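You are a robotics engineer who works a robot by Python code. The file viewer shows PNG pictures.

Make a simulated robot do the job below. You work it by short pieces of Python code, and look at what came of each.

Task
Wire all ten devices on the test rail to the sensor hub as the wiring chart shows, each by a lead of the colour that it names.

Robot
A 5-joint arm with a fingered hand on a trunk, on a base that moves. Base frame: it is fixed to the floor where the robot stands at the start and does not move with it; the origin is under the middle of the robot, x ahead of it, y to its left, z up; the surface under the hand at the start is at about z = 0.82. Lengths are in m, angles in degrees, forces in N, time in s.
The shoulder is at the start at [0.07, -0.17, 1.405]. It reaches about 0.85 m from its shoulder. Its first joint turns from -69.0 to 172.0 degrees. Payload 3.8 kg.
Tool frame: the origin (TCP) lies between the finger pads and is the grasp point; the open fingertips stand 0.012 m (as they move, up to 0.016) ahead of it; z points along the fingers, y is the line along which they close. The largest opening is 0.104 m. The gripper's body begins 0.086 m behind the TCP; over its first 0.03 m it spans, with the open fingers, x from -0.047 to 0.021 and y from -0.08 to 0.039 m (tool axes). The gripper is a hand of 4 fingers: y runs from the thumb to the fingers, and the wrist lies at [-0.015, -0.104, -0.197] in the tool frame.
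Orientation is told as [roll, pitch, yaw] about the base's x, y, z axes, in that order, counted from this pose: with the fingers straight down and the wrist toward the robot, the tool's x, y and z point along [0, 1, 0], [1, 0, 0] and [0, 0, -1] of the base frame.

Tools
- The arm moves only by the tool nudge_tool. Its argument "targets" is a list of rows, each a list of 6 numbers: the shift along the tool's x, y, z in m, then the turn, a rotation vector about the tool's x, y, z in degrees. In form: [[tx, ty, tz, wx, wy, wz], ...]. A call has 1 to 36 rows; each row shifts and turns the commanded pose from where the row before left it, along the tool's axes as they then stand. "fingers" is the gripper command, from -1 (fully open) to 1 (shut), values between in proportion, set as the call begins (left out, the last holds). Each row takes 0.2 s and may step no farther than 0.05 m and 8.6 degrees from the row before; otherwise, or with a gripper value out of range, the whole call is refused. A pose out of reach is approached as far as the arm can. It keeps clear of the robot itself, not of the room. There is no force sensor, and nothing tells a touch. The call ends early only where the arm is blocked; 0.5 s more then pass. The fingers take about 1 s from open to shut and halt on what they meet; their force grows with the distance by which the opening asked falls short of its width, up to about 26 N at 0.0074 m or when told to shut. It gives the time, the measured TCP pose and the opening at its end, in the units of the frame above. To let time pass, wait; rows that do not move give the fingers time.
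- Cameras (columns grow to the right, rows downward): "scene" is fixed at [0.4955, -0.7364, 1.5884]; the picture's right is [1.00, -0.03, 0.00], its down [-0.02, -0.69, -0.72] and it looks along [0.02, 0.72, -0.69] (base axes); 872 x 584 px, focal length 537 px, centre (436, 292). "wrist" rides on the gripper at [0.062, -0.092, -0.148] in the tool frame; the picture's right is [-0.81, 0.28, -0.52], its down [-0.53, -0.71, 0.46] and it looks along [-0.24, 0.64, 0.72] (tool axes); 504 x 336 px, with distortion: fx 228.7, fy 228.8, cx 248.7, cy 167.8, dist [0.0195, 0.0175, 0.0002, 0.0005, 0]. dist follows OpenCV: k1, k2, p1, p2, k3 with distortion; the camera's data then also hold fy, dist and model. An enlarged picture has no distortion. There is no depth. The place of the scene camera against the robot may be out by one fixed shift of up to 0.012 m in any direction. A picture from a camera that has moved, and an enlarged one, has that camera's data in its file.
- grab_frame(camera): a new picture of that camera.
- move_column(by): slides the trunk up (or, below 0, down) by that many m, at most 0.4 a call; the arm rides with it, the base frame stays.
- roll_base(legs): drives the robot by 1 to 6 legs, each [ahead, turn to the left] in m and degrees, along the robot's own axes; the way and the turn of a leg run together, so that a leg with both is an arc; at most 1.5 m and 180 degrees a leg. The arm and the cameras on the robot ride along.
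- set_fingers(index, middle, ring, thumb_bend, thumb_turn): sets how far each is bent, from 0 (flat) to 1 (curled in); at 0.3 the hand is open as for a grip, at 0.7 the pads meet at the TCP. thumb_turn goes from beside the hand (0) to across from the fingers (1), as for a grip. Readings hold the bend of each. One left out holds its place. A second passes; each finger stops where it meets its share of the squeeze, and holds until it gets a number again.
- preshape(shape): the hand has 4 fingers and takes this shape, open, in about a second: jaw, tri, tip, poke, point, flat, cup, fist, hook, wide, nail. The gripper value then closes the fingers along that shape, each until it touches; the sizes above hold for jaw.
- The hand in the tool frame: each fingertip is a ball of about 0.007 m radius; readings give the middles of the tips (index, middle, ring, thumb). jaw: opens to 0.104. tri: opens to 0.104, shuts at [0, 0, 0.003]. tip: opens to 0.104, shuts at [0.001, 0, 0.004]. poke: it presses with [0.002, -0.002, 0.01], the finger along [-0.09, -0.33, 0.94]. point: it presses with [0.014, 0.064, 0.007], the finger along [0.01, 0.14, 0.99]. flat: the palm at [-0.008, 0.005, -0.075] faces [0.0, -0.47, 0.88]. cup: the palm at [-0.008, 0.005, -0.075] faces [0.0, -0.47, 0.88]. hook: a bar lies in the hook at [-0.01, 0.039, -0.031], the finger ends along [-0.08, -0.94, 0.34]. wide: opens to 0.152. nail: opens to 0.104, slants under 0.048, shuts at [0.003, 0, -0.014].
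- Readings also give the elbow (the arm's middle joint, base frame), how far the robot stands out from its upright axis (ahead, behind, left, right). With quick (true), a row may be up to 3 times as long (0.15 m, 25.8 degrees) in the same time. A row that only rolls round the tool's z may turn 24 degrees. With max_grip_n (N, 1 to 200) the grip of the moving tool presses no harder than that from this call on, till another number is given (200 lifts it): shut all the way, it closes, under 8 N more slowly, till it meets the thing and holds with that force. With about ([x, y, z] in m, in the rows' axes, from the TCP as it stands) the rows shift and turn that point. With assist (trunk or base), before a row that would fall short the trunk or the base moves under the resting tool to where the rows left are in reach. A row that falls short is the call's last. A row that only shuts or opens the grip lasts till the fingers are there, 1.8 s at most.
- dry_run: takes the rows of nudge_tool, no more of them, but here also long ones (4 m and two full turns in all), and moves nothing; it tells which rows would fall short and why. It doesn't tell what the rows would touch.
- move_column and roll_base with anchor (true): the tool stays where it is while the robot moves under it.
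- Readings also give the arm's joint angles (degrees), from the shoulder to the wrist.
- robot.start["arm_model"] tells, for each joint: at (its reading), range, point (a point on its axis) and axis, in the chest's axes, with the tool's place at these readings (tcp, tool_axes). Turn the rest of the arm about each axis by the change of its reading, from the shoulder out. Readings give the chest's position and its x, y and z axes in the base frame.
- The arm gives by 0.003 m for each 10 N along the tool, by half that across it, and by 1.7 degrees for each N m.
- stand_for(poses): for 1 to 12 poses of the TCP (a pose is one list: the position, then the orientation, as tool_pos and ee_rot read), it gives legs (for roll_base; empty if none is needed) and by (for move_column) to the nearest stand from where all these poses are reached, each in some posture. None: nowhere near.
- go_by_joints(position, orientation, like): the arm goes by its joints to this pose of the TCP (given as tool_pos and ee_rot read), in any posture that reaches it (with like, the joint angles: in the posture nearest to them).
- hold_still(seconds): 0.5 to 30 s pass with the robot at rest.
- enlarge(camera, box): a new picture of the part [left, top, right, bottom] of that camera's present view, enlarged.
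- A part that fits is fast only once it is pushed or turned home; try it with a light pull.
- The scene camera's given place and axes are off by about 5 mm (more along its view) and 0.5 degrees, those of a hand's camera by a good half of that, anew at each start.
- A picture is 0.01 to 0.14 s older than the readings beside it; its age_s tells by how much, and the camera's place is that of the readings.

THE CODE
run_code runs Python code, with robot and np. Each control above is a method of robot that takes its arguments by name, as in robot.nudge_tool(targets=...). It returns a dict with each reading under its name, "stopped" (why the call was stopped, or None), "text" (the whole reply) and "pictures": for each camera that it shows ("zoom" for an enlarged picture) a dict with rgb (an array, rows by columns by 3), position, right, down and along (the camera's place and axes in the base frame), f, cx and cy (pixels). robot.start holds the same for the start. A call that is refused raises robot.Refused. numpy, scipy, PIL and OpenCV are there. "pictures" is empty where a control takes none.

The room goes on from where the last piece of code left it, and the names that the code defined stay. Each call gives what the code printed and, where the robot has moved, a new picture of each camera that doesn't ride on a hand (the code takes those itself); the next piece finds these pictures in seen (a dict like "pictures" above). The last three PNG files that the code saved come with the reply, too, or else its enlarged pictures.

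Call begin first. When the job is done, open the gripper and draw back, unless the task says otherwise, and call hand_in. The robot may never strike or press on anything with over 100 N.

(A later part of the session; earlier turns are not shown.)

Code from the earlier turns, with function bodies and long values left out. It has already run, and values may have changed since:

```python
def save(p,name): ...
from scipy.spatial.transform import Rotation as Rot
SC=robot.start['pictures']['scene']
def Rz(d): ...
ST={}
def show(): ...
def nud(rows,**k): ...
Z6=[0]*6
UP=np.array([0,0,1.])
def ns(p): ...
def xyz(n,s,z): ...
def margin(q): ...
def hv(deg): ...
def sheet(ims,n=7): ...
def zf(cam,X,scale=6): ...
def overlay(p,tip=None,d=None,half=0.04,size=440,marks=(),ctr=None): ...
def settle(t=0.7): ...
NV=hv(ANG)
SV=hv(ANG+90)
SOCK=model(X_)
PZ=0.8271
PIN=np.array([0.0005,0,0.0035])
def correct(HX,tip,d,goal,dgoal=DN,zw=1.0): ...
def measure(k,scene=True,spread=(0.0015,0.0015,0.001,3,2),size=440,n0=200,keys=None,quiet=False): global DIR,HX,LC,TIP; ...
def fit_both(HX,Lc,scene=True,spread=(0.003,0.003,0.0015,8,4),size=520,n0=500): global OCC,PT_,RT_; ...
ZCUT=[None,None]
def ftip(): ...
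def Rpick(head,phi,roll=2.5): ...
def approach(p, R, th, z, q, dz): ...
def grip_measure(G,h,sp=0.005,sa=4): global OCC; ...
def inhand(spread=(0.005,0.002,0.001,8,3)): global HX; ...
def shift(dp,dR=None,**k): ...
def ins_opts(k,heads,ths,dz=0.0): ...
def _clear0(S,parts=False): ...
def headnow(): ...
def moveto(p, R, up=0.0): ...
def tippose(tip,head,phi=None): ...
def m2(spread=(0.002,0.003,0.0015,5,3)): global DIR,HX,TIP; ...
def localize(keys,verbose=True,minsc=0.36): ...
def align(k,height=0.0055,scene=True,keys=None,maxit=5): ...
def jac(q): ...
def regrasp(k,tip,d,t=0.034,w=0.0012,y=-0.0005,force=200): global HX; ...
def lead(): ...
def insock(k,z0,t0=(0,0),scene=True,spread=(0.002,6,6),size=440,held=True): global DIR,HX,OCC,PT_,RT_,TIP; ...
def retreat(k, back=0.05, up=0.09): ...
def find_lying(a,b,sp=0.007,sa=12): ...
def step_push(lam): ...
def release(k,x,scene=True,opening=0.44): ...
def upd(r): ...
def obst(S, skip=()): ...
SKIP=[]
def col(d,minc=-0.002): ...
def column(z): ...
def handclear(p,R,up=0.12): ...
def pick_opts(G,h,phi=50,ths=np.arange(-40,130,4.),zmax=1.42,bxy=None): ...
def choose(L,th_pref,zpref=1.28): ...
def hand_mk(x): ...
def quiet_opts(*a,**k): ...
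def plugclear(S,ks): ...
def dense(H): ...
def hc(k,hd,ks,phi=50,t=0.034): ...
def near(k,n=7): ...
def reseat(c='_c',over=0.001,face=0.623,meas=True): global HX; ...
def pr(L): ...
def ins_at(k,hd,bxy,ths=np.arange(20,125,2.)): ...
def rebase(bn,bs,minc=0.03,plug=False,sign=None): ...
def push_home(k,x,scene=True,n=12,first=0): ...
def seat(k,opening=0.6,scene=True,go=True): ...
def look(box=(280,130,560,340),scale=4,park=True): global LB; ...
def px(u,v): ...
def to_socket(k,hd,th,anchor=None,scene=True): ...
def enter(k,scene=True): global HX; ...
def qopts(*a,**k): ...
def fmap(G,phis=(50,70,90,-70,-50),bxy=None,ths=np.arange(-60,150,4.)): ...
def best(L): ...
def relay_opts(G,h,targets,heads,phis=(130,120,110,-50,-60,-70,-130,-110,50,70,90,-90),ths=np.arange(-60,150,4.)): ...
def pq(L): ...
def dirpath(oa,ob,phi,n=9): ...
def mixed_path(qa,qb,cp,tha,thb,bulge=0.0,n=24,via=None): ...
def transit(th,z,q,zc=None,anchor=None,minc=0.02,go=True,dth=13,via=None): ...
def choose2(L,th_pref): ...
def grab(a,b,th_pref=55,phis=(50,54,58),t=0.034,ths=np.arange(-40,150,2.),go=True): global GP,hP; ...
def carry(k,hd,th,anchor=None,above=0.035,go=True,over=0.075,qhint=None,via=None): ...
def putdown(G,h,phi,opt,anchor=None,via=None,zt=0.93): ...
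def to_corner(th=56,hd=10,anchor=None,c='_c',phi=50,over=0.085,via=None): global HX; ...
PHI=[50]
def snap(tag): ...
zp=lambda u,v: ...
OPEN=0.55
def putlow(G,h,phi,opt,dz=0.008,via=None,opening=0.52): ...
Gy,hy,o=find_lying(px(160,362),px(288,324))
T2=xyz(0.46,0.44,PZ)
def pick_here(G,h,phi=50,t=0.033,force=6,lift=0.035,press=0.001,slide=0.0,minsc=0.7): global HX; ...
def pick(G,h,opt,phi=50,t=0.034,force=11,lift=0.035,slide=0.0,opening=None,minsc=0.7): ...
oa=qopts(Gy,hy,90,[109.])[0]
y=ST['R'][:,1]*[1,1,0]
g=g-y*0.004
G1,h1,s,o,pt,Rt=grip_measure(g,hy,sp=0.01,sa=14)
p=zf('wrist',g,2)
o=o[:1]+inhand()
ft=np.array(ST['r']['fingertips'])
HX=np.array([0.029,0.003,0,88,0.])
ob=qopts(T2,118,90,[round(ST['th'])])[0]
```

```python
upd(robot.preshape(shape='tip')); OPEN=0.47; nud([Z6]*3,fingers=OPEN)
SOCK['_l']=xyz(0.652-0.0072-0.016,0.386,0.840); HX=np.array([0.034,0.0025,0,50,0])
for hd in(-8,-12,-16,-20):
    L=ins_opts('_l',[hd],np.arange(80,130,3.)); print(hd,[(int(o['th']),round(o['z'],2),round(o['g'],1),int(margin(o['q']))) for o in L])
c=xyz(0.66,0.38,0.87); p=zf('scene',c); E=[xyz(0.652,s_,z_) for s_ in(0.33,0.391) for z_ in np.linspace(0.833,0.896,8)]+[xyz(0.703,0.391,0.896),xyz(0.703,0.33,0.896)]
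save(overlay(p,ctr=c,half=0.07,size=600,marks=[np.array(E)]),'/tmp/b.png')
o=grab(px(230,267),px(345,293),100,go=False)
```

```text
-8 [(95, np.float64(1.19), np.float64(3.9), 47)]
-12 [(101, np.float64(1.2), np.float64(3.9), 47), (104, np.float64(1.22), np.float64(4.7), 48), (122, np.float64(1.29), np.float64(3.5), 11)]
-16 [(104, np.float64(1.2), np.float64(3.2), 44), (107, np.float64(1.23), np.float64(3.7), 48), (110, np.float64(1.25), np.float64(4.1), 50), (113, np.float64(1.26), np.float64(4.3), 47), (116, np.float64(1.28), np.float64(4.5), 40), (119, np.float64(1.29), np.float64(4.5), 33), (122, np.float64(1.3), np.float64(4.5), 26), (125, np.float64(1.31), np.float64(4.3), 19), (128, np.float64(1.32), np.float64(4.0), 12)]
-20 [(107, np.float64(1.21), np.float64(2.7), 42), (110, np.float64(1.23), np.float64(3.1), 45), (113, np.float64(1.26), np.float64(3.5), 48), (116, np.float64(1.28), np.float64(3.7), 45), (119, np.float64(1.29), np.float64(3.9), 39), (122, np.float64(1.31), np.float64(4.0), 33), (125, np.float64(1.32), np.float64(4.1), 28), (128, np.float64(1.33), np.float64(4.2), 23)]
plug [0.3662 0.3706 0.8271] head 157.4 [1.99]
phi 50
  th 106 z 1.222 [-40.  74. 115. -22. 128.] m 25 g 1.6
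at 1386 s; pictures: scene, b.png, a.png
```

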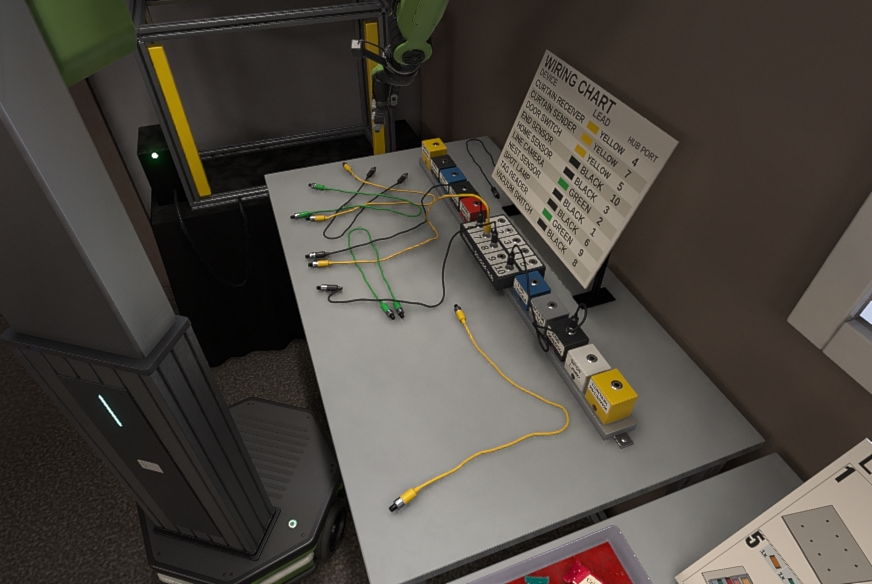

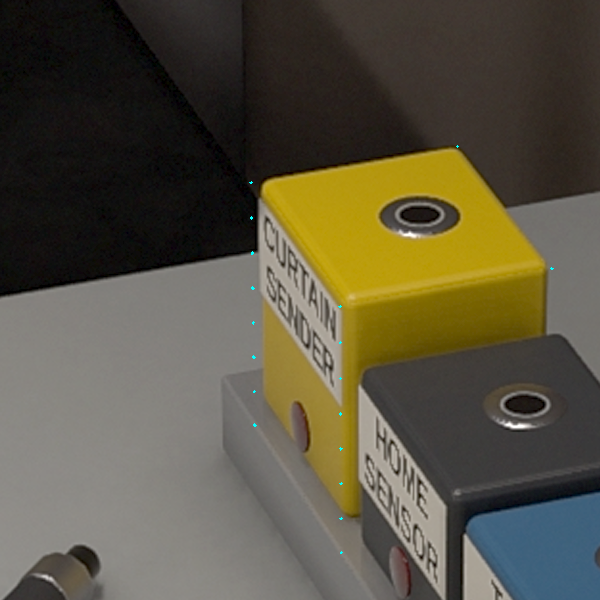

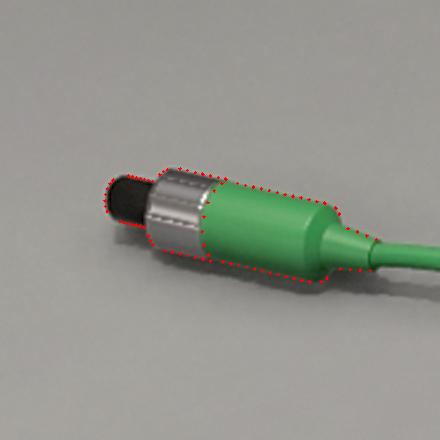

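```python
SOCK['_l']=xyz(0.6525-0.0072-0.016,0.384,0.846)
def to_corner(th=56,hd=10,anchor=None,c='_c',phi=50,over=0.085,via=None,scene=True):
    global HX
    keep=HX.copy(); HX=np.array([keep[0],0.0025,0,phi,0.]); carry(c,hd,th,anchor,above=0.03,over=over,via=via); HX=np.array([keep[0],0.003,0,keep[3],0.]); PHI[0]=phi
    assert ST['r']['opening']>0.003,'plug lost'
    ZCUT[1]=None; return measure(c,scene=scene,spread=(0.003,0.003,0.0015,14,4),n0=500,keys=near(c,8))
o=grab(px(230,267),px(345,293),106)
o+=to_corner(th=110,hd=-16,c='_l',over=0.05); save(sheet(o,len(o)),'/tmp/a.png')
```

```text
plug [0.3662 0.3706 0.8271] head 157.4 [1.99]
phi 50
  th 106 z 1.222 [-40.  74. 115. -22. 128.] m 25 g 1.6
 pick offset [ -1.4  -0.9 -18.9] head 157.0 [1.3]
 pick offset [ 0.8  0.2 -6.4] head 157.1 [1.54]
HX [35.3  4.8  3.  47.3 -4.6] [1.57] open 0.009 [  0.7  14.4   3.7   0.7 -10.7   3.3]
 transit: zc 1.306 turns 1 clear 0.016 far 0.00 n 0.37..0.62 s 0.36..0.40 z 0.92..0.94
  loc [ 0.7  0.7 -0.7] ['CS', 'HS'] of 2
HX [34.3  4.2  1.7 48.8 -1.9] [1.28, 1.89] | tip-sock n,s,z [ 3.5 -0.3 29.5] tilt [ 0.5 -2.2] open 0.0074
at 1413 s; pictures: scene, a.png
```

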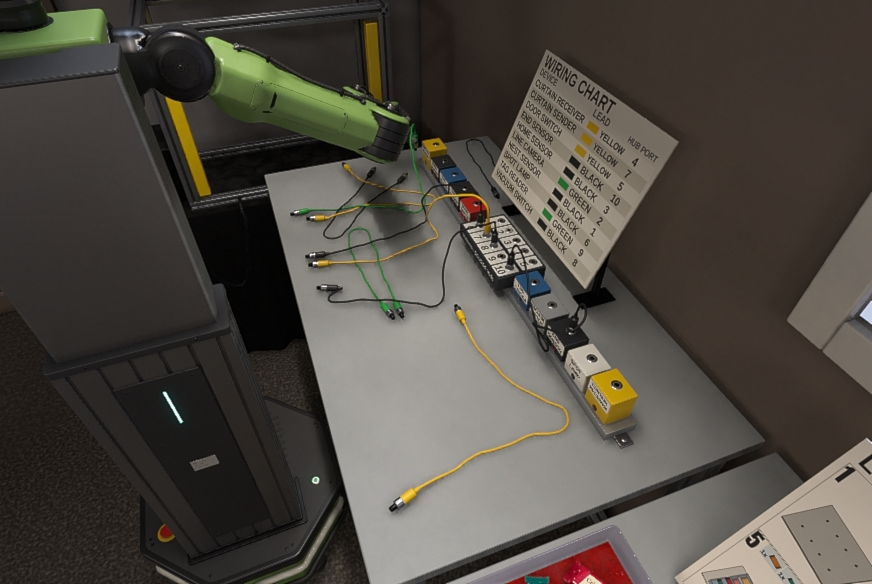

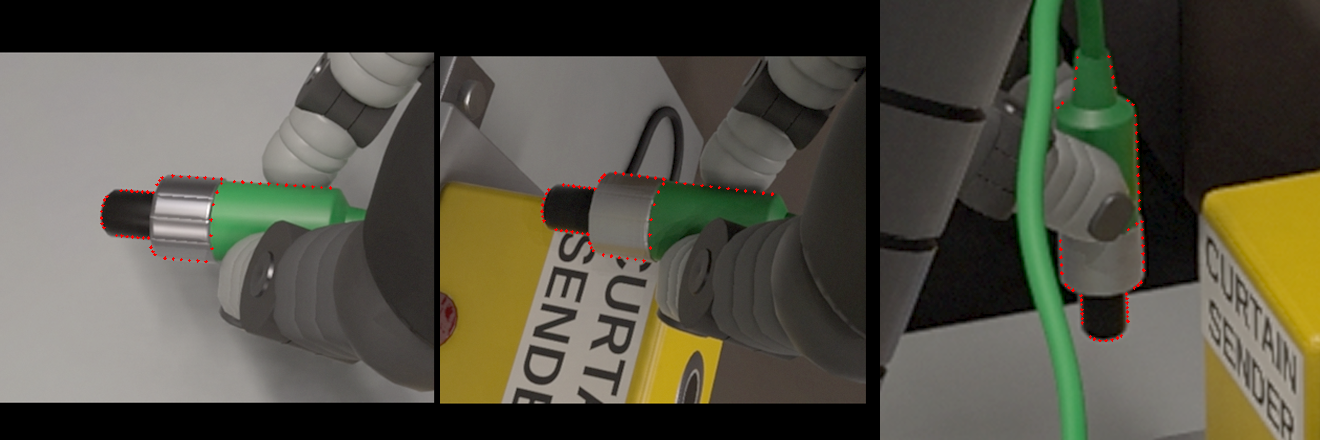

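```python
def reseat(c='_c',over=0.0015,meas=True,scene=True):
    global HX
    face=ns(SOCK[c])[0]+0.0072+0.016
    P=ns(PT_+RT_@PIN); T=ns(TIP); g=ns(SOCK[c]); front=max(T[0],ns(TIP-0.04*DIR)[0])+0.0072
    shift(SV*(g[1]-P[1])); col(g[2]-T[2]); d1=face-0.002-front; d2=face-0.00715+over-P[0]-d1
    shift(NV*d1); nud([Z6],fingers=1,max_grip_n=3); shift(NV*d2); settle(0.5); ims=[overlay(zf('scene',SOCK[c]+NV*0.016+UP*0.025),ctr=SOCK[c]+NV*0.016+UP*0.025)] if meas else []
    nud([Z6],fingers=1,max_grip_n=200); shift(-NV*0.017); col(0.03); HX=np.array([HX[0],0.0005,0,PHI[0],0.]); print(' reseat',round(d1*1000,1),round(d2*1000,1))
    if meas: settle(0.5); ims+=measure(c,scene=scene,spread=(0.003,0.002,0.0015,6,6),n0=400,keys=near(c,8))
    return ims
o=reseat('_l',over=0.0012); save(sheet(o,3),'/tmp/a.png'); print(ftip())
for hd in(-8,-5,-3,0,3):
    L=ins_opts('9',[hd],np.arange(44,80,2.)); print(hd,round(hc('9',hd,['8','10'],HX[3],HX[0]),1),[(int(o['th']),round(float(o['z']),2),round(float(o['g']),1)) for o in L])
```

```text
reseat 10.5 8.1
  loc [-0.6  0.7 -0.7] ['CS'] of 1
HX [34.   4.   1.6 47.9 -2.1] [1.33, 1.9] | tip-sock n,s,z [ 5.2 -1.2 29.6] tilt [ 1.5 -2.5] open 0.0093
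[  0.8  11.7   4.3  -0.1 -11.3   3.1]
-8 -0.7 [(54, 1.2, 1.5), (56, 1.23, 1.4), (58, 1.27, 1.3), (60, 1.3, 1.2), (62, 1.34, 1.1), (64, 1.38, 1.1)]
-5 0.4 [(54, 1.21, 1.5), (56, 1.24, 1.4), (58, 1.27, 1.4), (60, 1.3, 1.3), (62, 1.34, 1.3), (64, 1.37, 1.2), (66, 1.41, 1.2)]
-3 -0.3 [(54, 1.21, 1.5), (56, 1.24, 1.5), (58, 1.27, 1.4), (60, 1.3, 1.4), (62, 1.33, 1.4), (64, 1.37, 1.4), (66, 1.4, 1.4)]
0 -1.7 [(52, 1.18, 1.5), (54, 1.21, 1.5), (56, 1.24, 1.5), (58, 1.27, 1.5), (60, 1.3, 1.5), (62, 1.33, 1.5), (64, 1.36, 1.5), (66, 1.39, 1.5)]
3 -3.1 [(52, 1.19, 1.5), (54, 1.22, 1.5), (56, 1.24, 1.6), (58, 1.27, 1.6), (60, 1.3, 1.6), (62, 1.33, 1.6), (64, 1.35, 1.6), (66, 1.38, 1.6), (68, 1.4, 1.7)]
at 1423 s; pictures: scene, a.png
```

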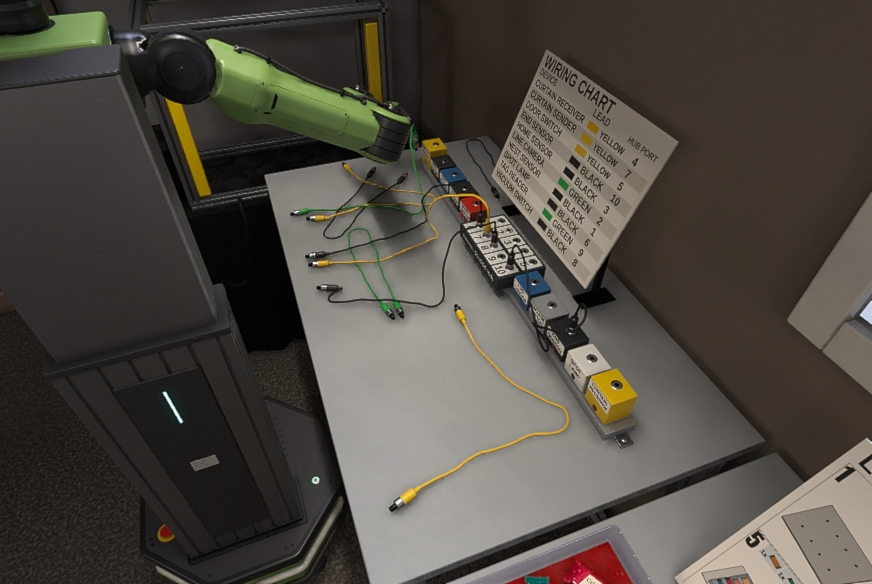

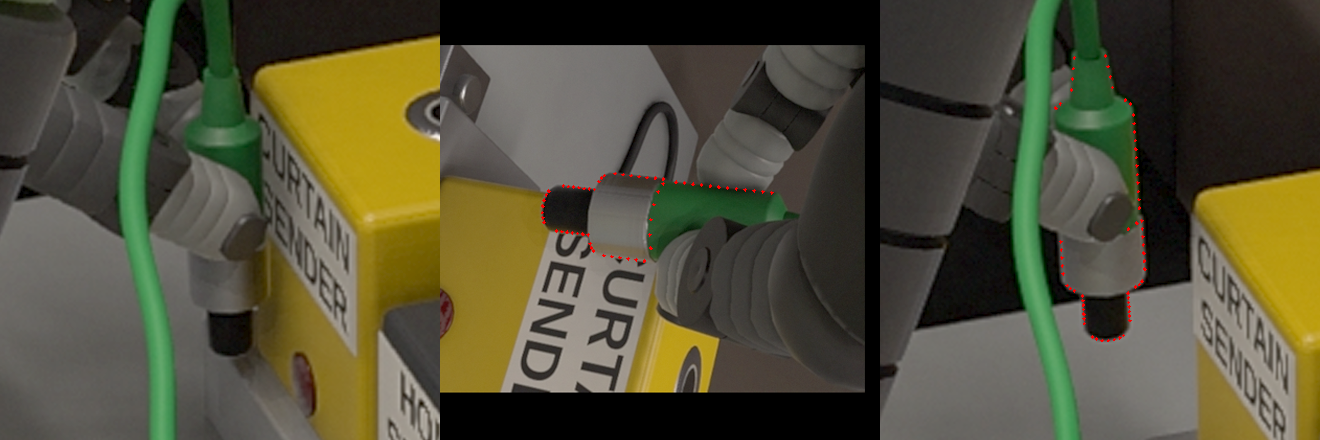

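```python
nud([Z6],fingers=1,max_grip_n=11); P=ns(PT_+RT_@PIN); T=ns(TIP); print(P,T,ns(ST['p']+ST['R']@PIN))
shift(SV*(0.3865-P[1])); col(0.847-T[2]); shift(NV*(0.6525-0.002-0.0072-T[0])); settle(0.5); o=measure('_l',keys=['CS','HS']); print(ns(PT_+RT_@PIN),ns(TIP),ftip())
nud([Z6]*3,fingers=1,max_grip_n=3); shift(NV*0.006); settle(0.5); o+=measure('_l',keys=['CS','HS'],spread=(0.002,0.003,0.0015,4,4)); print(ns(PT_+RT_@PIN),ns(TIP),ns(ST['p']+ST['R']@PIN),ftip()); save(sheet(o,4),'/tmp/a.png')
```

```text
[0.6293 0.3839 0.9094] [0.6345 0.3828 0.8756] [0.6297 0.3842 0.9097]
  loc [0. 0. 0.] [] of 0
HX [34.1  4.3  2.2 48.1 -1.6] [1.01, 1.49] | tip-sock n,s,z [13.3  1.3 -0.7] tilt [ 1.3 -2. ] open 0.0086
[0.6371 0.3855 0.8792] [0.6426 0.3853 0.8453] [ 1.  13.4  4.   0.1 -9.9  2.7]
  loc [0. 0. 0.] [] of 0
HX [35.2  4.6  2.2 48.5  0.2] [1.09, 0.88] | tip-sock n,s,z [17.4  3.3 -2.4] tilt [ 1.3 -0.1] open 0.0091
[0.6408 0.3865 0.8787] [0.6467 0.3873 0.8436] [0.6418 0.3858 0.8814] [  1.   13.4   4.    0.7 -11.2   2.8]
at 1430 s; pictures: scene, a.png
```

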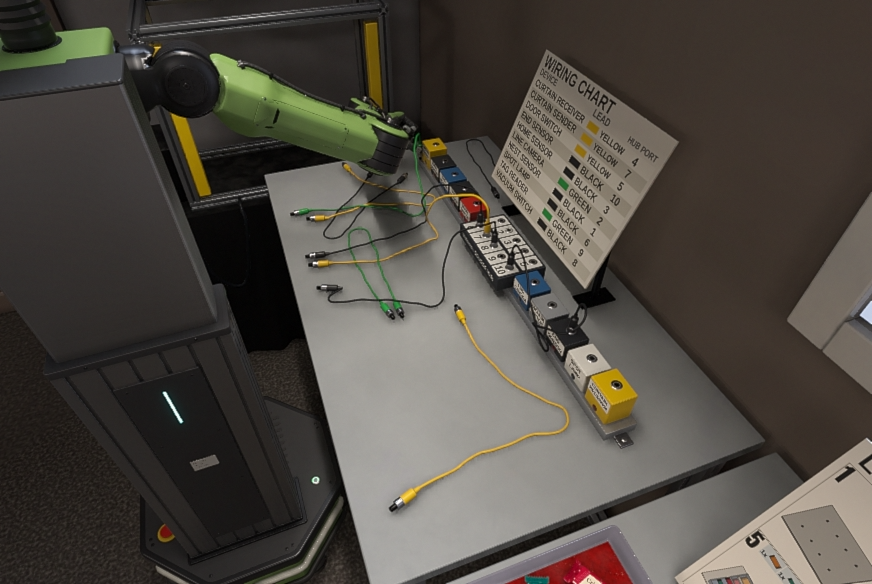

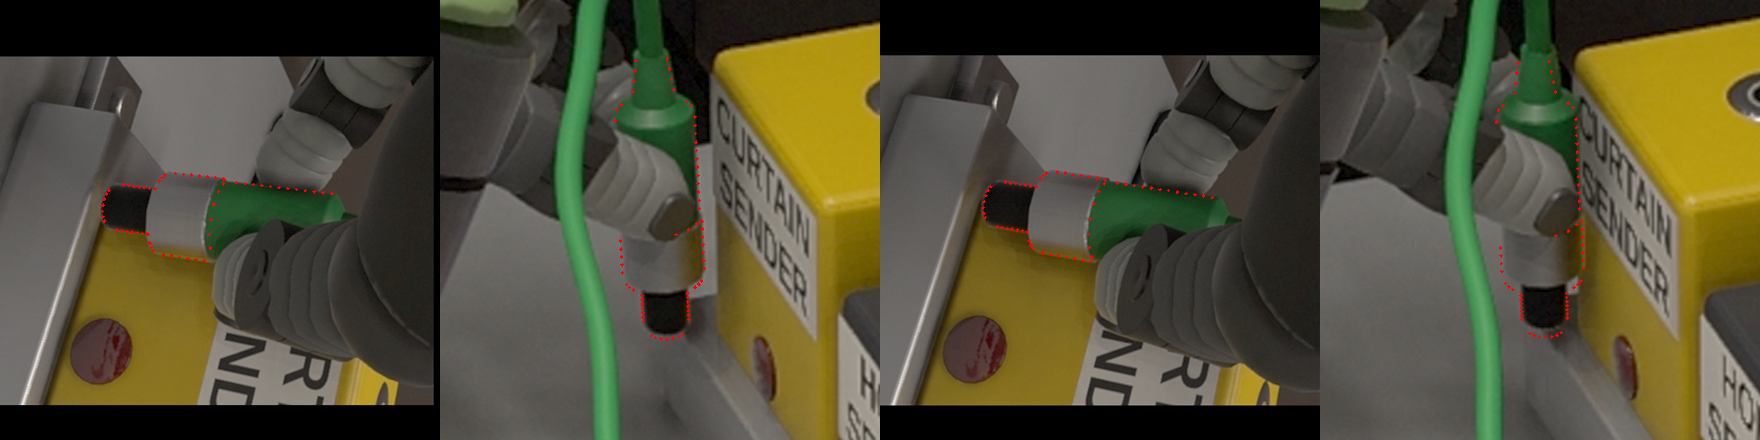

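```python
nud([Z6]*3,fingers=1,max_grip_n=1.5); shift(NV*0.0055+UP*0.001-SV*0.001); settle(0.5); HX[1]=0.002; o=measure('_l',keys=['CS','HS'],spread=(0.002,0.003,0.0015,4,4)); print(ns(PT_+RT_@PIN),ns(TIP),ns(ST['p']+ST['R']@PIN),ftip()); save(sheet(o,2),'/tmp/a.png')
```

```text
loc [0. 0. 0.] [] of 0
HX [34.2 -1.4  1.  50.4  4.5] [1.34, 1.05] | tip-sock n,s,z [17.   4.7  2.3] tilt [0.9 4.6] open 0.0102
[0.6468 0.3846 0.8824] [0.6463 0.3887 0.8483] [0.647  0.3845 0.8834] [ -0.4  14.1   3.6   0.9 -13.7   4. ]
at 1432 s; pictures: scene, a.png
```

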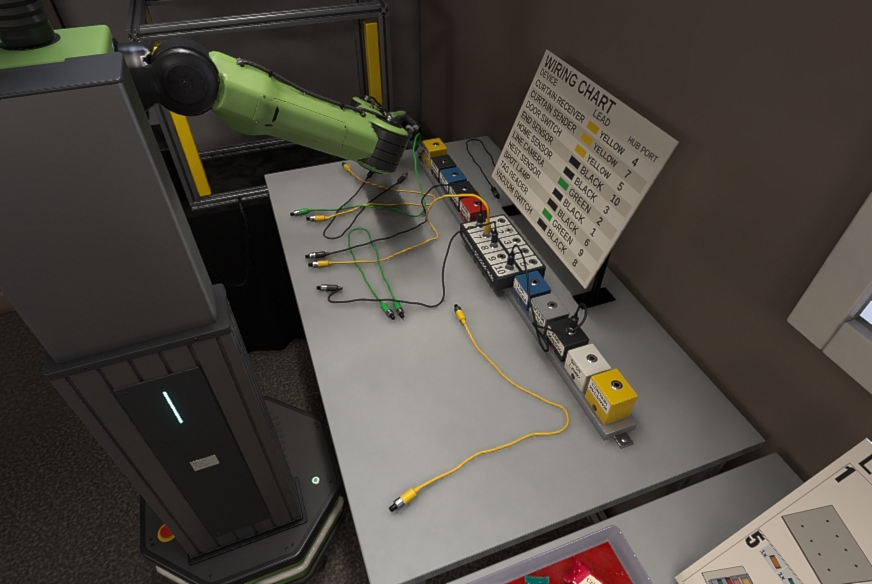

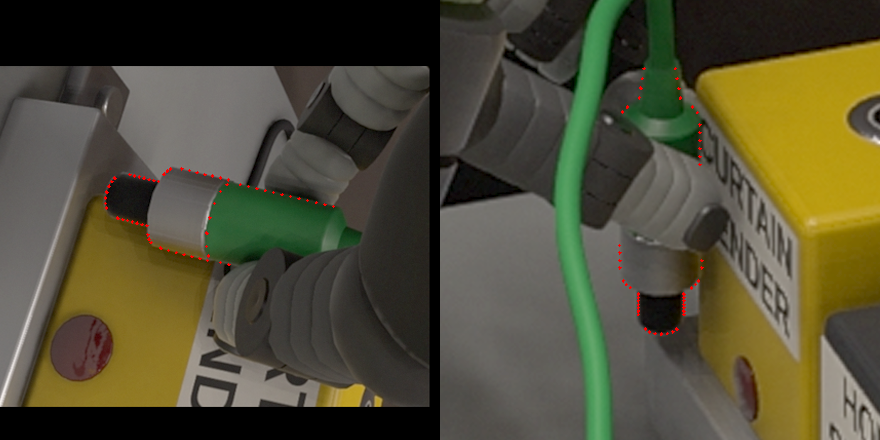

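```python
nud([Z6],fingers=1,max_grip_n=200); shift(-NV*0.018); col(0.03); settle(0.5); o=measure('_l',keys=['CS','HS'],spread=(0.002,0.002,0.0015,5,5)); print(ftip())
carry('9',-4,60,anchor=xyz(0.305,0.265,PZ),over=0.085,above=0.06,via=xyz(0.43,0.12,0))
ZCUT[1]=None; o+=measure('9',spread=(0.003,0.002,0.002,16,8),n0=600); save(sheet(o,4),'/tmp/a.png')
```

```text
loc [ 0.3  1.5 -0.8] ['CS', 'HS'] of 2
HX [35.  -4.   1.6 49.5  1.3] [1.47, 1.31] | tip-sock n,s,z [-0.4  3.5 30.6] tilt [1.  1.2] open 0.0087
[ 1.9 12.5  4.   1.8 -9.6  3.5]
 transit: zc 1.372 turns 4 clear 0.044 far 0.53 n 0.42..0.66 s -0.10..0.39 z 0.99..1.00
  loc [ 0.1  0.1 -0.4] ['9', '4', '3', '5', '1'] of 6
HX [33.5 -3.8  3.1 51.7 -1.5] [1.17, 1.19] | tip-sock n,s,z [-2.5 -1.  57. ] tilt [-2.4 -2.6] open 0.0099
at 1454 s; pictures: scene, a.png
```

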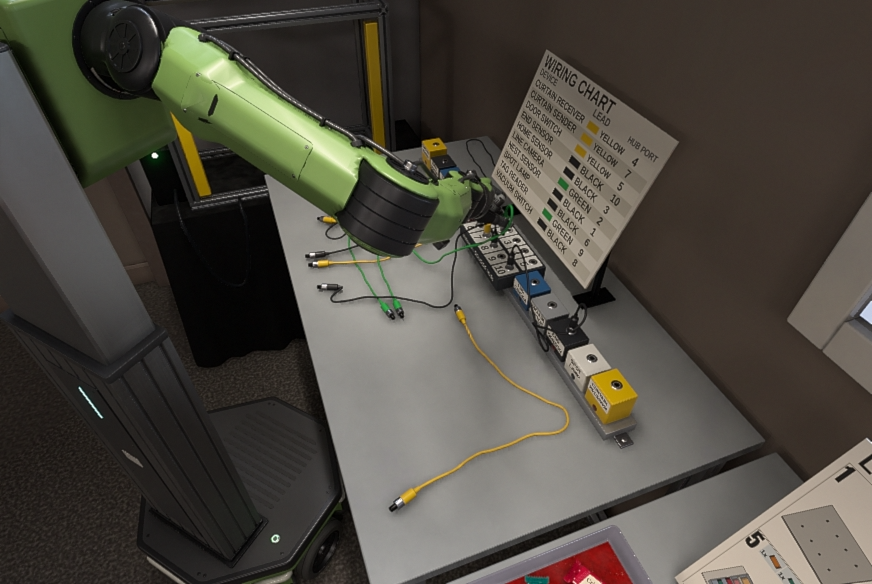

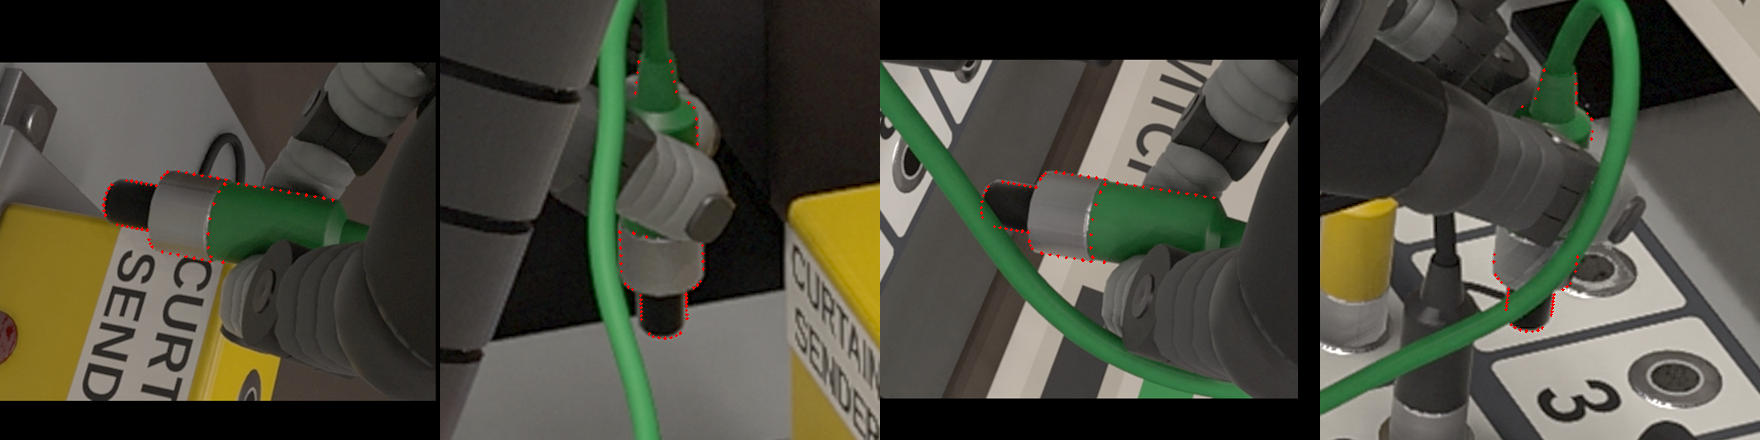

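```python
print(correct(HX,TIP,DIR,SOCK['9']+UP*0.022)); ZCUT[1]=SOCK['9'][2]+0.001; o=measure('9'); print(headnow())
p=zf('scene',SOCK['9']+UP*0.03,4); o.append(overlay(p,ctr=SOCK['9']+UP*0.03,half=0.09)); p=zf('wrist',SOCK['9']+UP*0.02,2); o.append(overlay(p,ctr=SOCK['9']+UP*0.02,half=0.07)); save(sheet(o,4),'/tmp/a.png')
```

```text
(array([ 2.2, -6.1, -5.2,  8.8, -7.4]), np.float64(-18.5))
  loc [ 0.9  0.2 -1.1] ['4', '5', '1'] of 5
HX [33.5 -4.4  2.8 50.  -0.8] [1.37, 0.78] | tip-sock n,s,z [-0.1 -0.3 22.6] tilt [1.6 0.6] open 0.0099
0.5747642137384155
at 1457 s; pictures: scene, a.png
```

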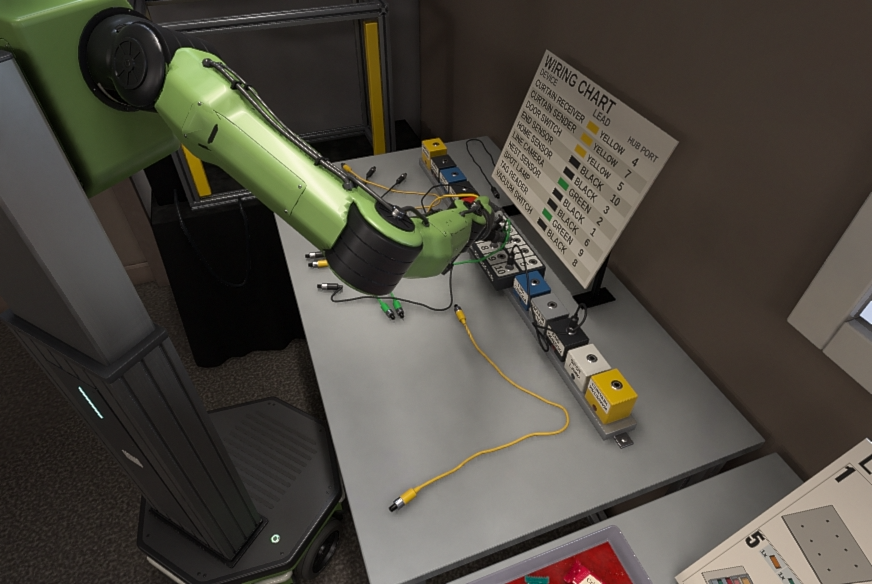

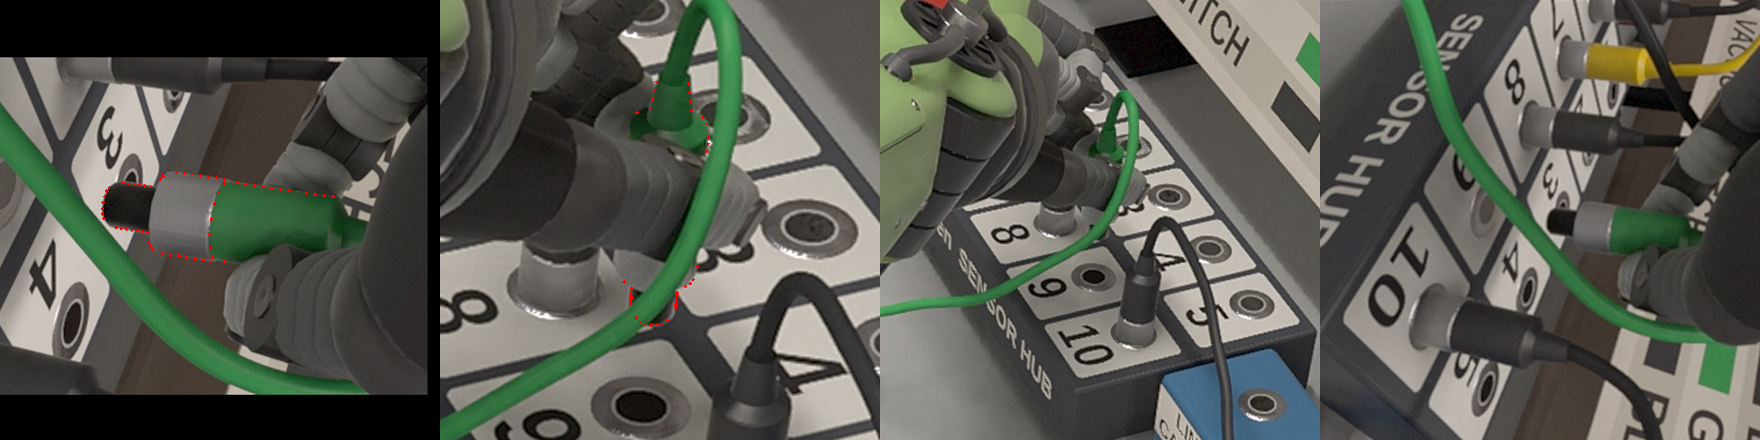

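```python
a,d=hand_mk(HX); pc=ST['p']+ST['R']@a
shift(np.zeros(3)+(Rz(-5)@(-ST['R']@a)+ST['R']@a),Rz(-5)); settle(0.5); o=measure('9',quiet=True); print(headnow())
SKIP[:]=['8','10']
o=align('9',height=0.004); print(headnow())
p=zf('scene',SOCK['9']+UP*0.03,4); o.append(overlay(p,ctr=SOCK['9']+UP*0.03,half=0.07)); p=zf('wrist',SOCK['9']+UP*0.02,2); o.append(overlay(p,ctr=SOCK['9']+UP*0.02,half=0.06)); save(sheet(o,4),'/tmp/a.png')
```

```text
HX [33.4 -4.1  3.  50.8 -1.8] [1.22, 0.79] | tip-sock n,s,z [ 0.4 -0.2 22.1] tilt [ 0.7 -0.3] open 0.0099
-4.1372375007761555
HX [32.2 -2.4  2.9 46.9 -1.8] [0.25, 0.35] | tip-sock n,s,z [ 3.8 -0.5  5.6] tilt [ 4.6 -0.7] open 0.008
HX [32.7 -1.   0.7 56.8 -8.9] [0.27, 0.53] | tip-sock n,s,z [-3.8 -6.5  4.5] tilt [-9.9 -6.3] open 0.0004
  loc [-0.1  0.3  0.5] ['5'] of 5
HX [34.  -2.2 -0.5 63.3 -5.6] [0.51, 0.22] | tip-sock n,s,z [-5.7  0.1 11. ] tilt [-7.6  1.5] open 0.0004
HX [31.8 -6.8 -0.6 71.1 -1.5] [0.42, 0.25] | tip-sock n,s,z [-8.8 -1.3 15.9] tilt [-8.2  1.5] open 0.0004
HX [32.2 -4.1  0.5 62.5  0.8] [0.48, 0.27] | tip-sock n,s,z [ 6.   4.2 10.6] tilt [7.  5.3] open 0.0004
20.87569031952187
at 1475 s; pictures: scene, a.png
```

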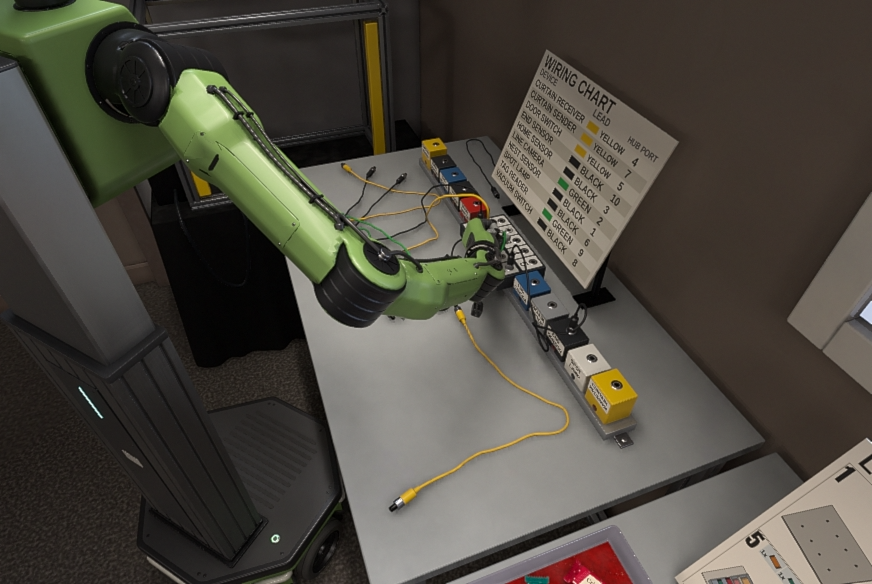

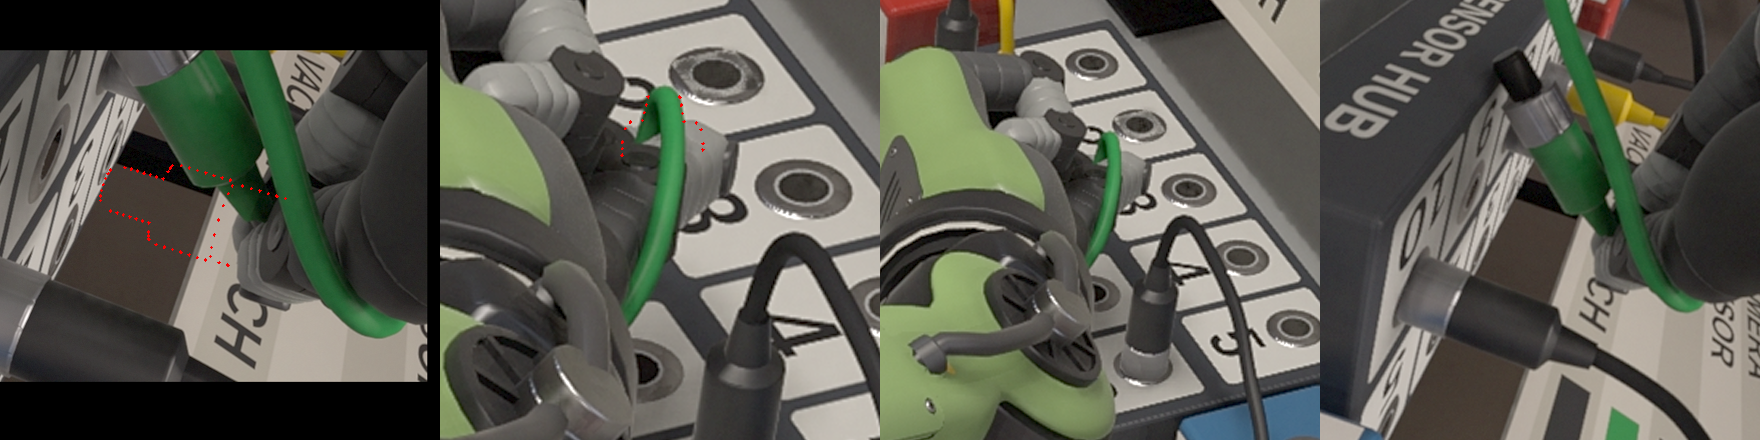

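```python
SKIP[:]=[]
def measure(k,scene=True,spread=(0.0015,0.0015,0.001,3,2),size=440,n0=200,keys=None,quiet=False,minsc=0.6):
    global HX,TIP,DIR,LC,SC
    assert ST['r']['opening']>0.003,'plug lost'
    LC=localize(near(k) if keys is None else keys,verbose=not quiet); h,s,o,(tip,d),vw=fit_both(HX,LC,scene,spread,size,n0); SC=s
    print('HX',np.round(h*[1000,1000,1000,1,1],1),s,'| tip-sock n,s,z',np.round(ns(tip-SOCK[k])*1000,1),'tilt',np.round(np.degrees(ns(d)[:2]),1),'open',ST['r']['opening'])
    if s[0]<minsc: save(sheet(o,len(o)),'/tmp/a.png'); raise RuntimeError('poor fit')
    HX,TIP,DIR=h,tip,d; return o
upd(robot.move_column(by=0.08)); settle(0.5); show()
c=ST['p']; o=[overlay(zf('scene',c,4),ctr=c,half=0.09,size=600),overlay(zf('wrist',c,1.6),ctr=c,half=0.09,size=600)]; save(sheet(o,2),'/tmp/a.png')
```

```text
t 1476.8 p [0.6583, 0.1266, 0.9997] e [-70.9, -1.8, 129.1] q [-25.2  60.   81.9  28.4 -23. ] chest [0.0014, -0.0332, 1.3915] th 59.89 open 0.0004
at 1477 s; pictures: scene, a.png
```

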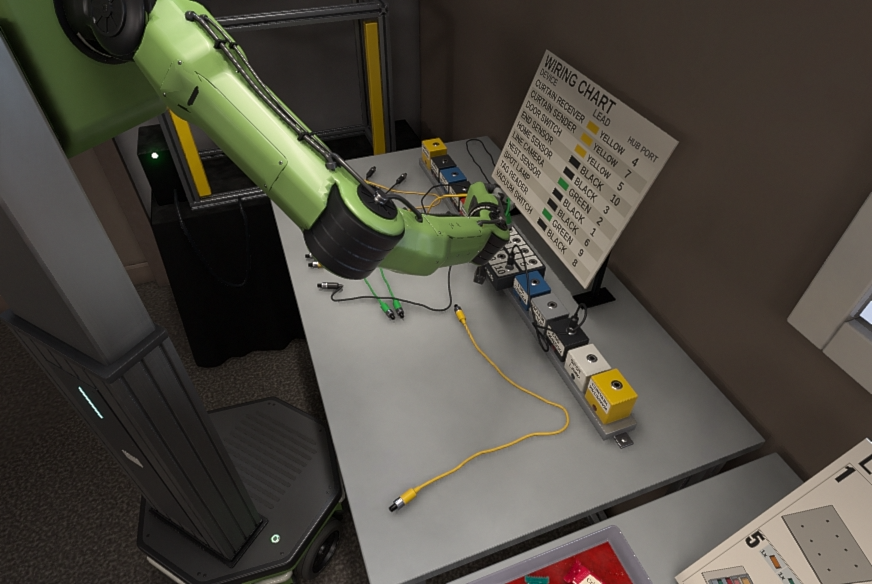

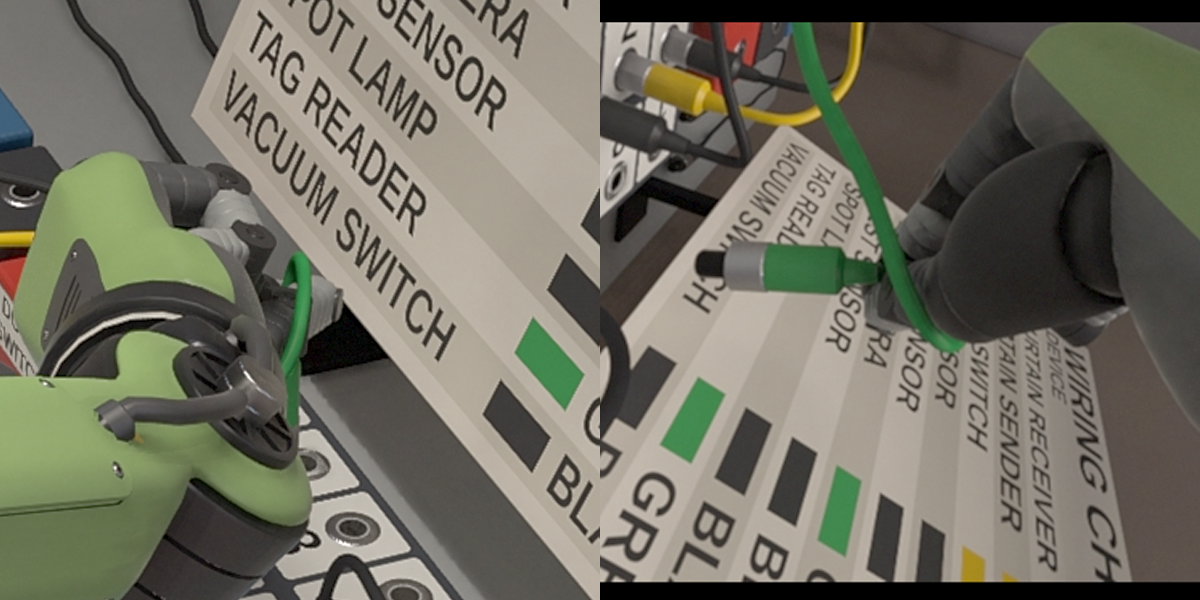

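```python
HX=np.array([0.034,0.0,0,60,0.]); T=xyz(0.42,-0.25,PZ); L=qopts(T,115,70,np.arange(30,90,2.)); ob=choose2(L,55); pq([ob])
transit(ob[0],ob[1],ob[2],max(ST['cp'][2],ob[1]+0.11)); column(ob[1]+0.06); settle(0.5)
c=ST['p']; o=[overlay(zf('scene',c,4),ctr=c,half=0.09,size=600),overlay(zf('wrist',c,1.6),ctr=c,half=0.09,size=600)]; save(sheet(o,2),'/tmp/a.png')
```

```text
th 50 z 1.370 [-51.  57.  99.  -8.  90.] m 14 g 1.9
 transit: zc 1.480 turns 1 clear 0.104 far 0.00 n 0.42..0.66 s -0.25..-0.09 z 0.94..1.09
at 1491 s; pictures: scene, a.png
```

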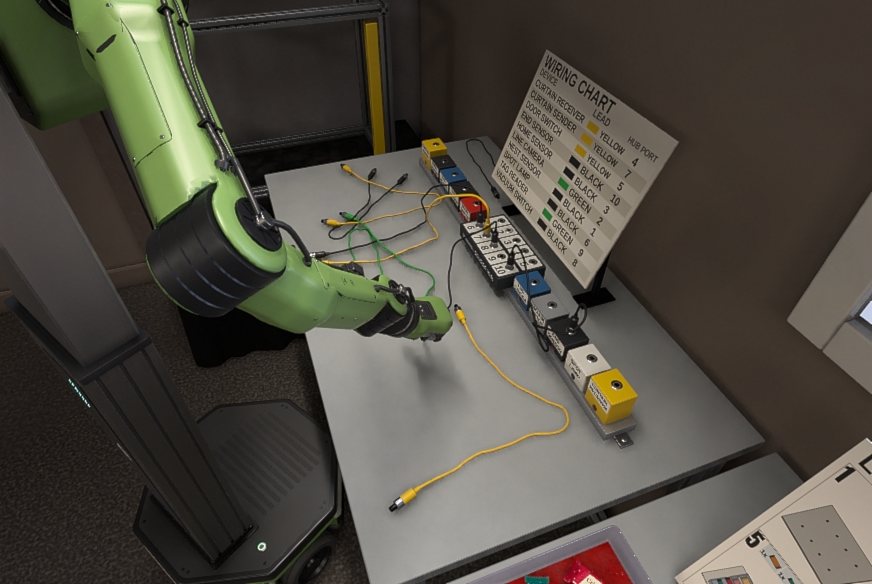

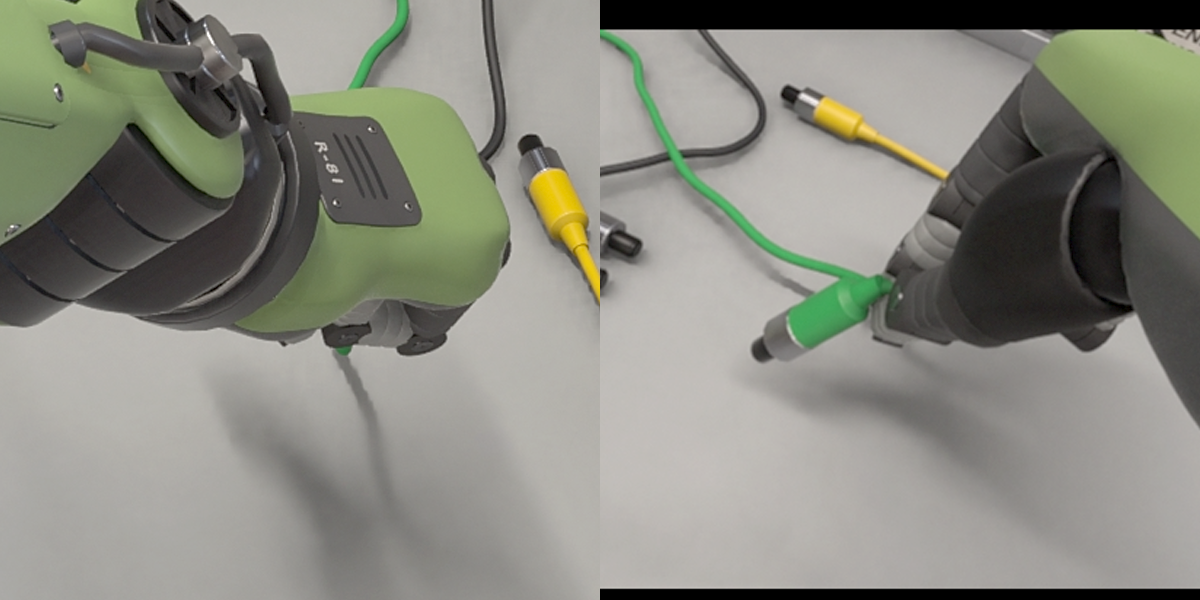

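```python
col(-0.035); nud([Z6]*5,fingers=0.0); settle(0.5); col(0.03); settle(0.5); c=ST['p']; save(overlay(zf('wrist',c,1.6),ctr=c,half=0.09,size=500),'/tmp/b.png'); col(1.48-ST['cp'][2]); settle(0.5)
c=ST['p']; save(overlay(zf('wrist',c,1.2),ctr=c,half=0.12,size=500),'/tmp/a.png')
```

```text
at 1498 s; pictures: scene, b.png, a.png
```

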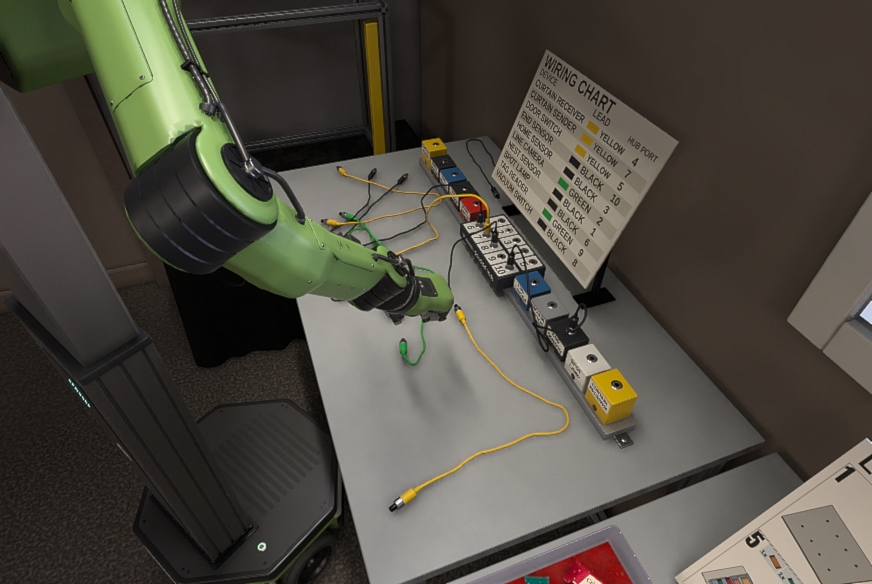

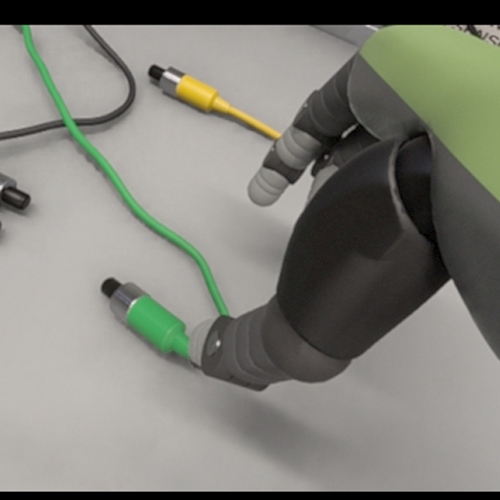

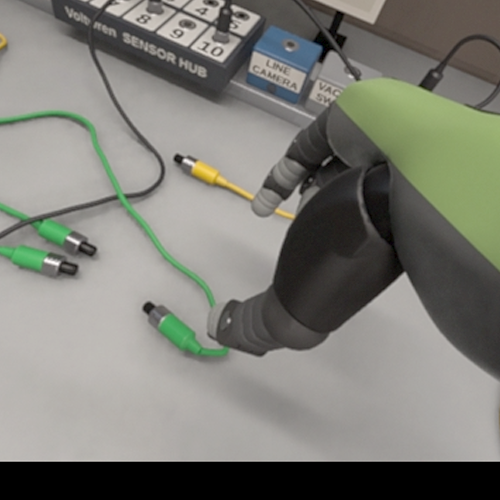

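```python
nud([Z6],fingers=OPEN); look((280,140,560,390),4)
```

```text
at 1504 s; pictures: scene, a.png
```

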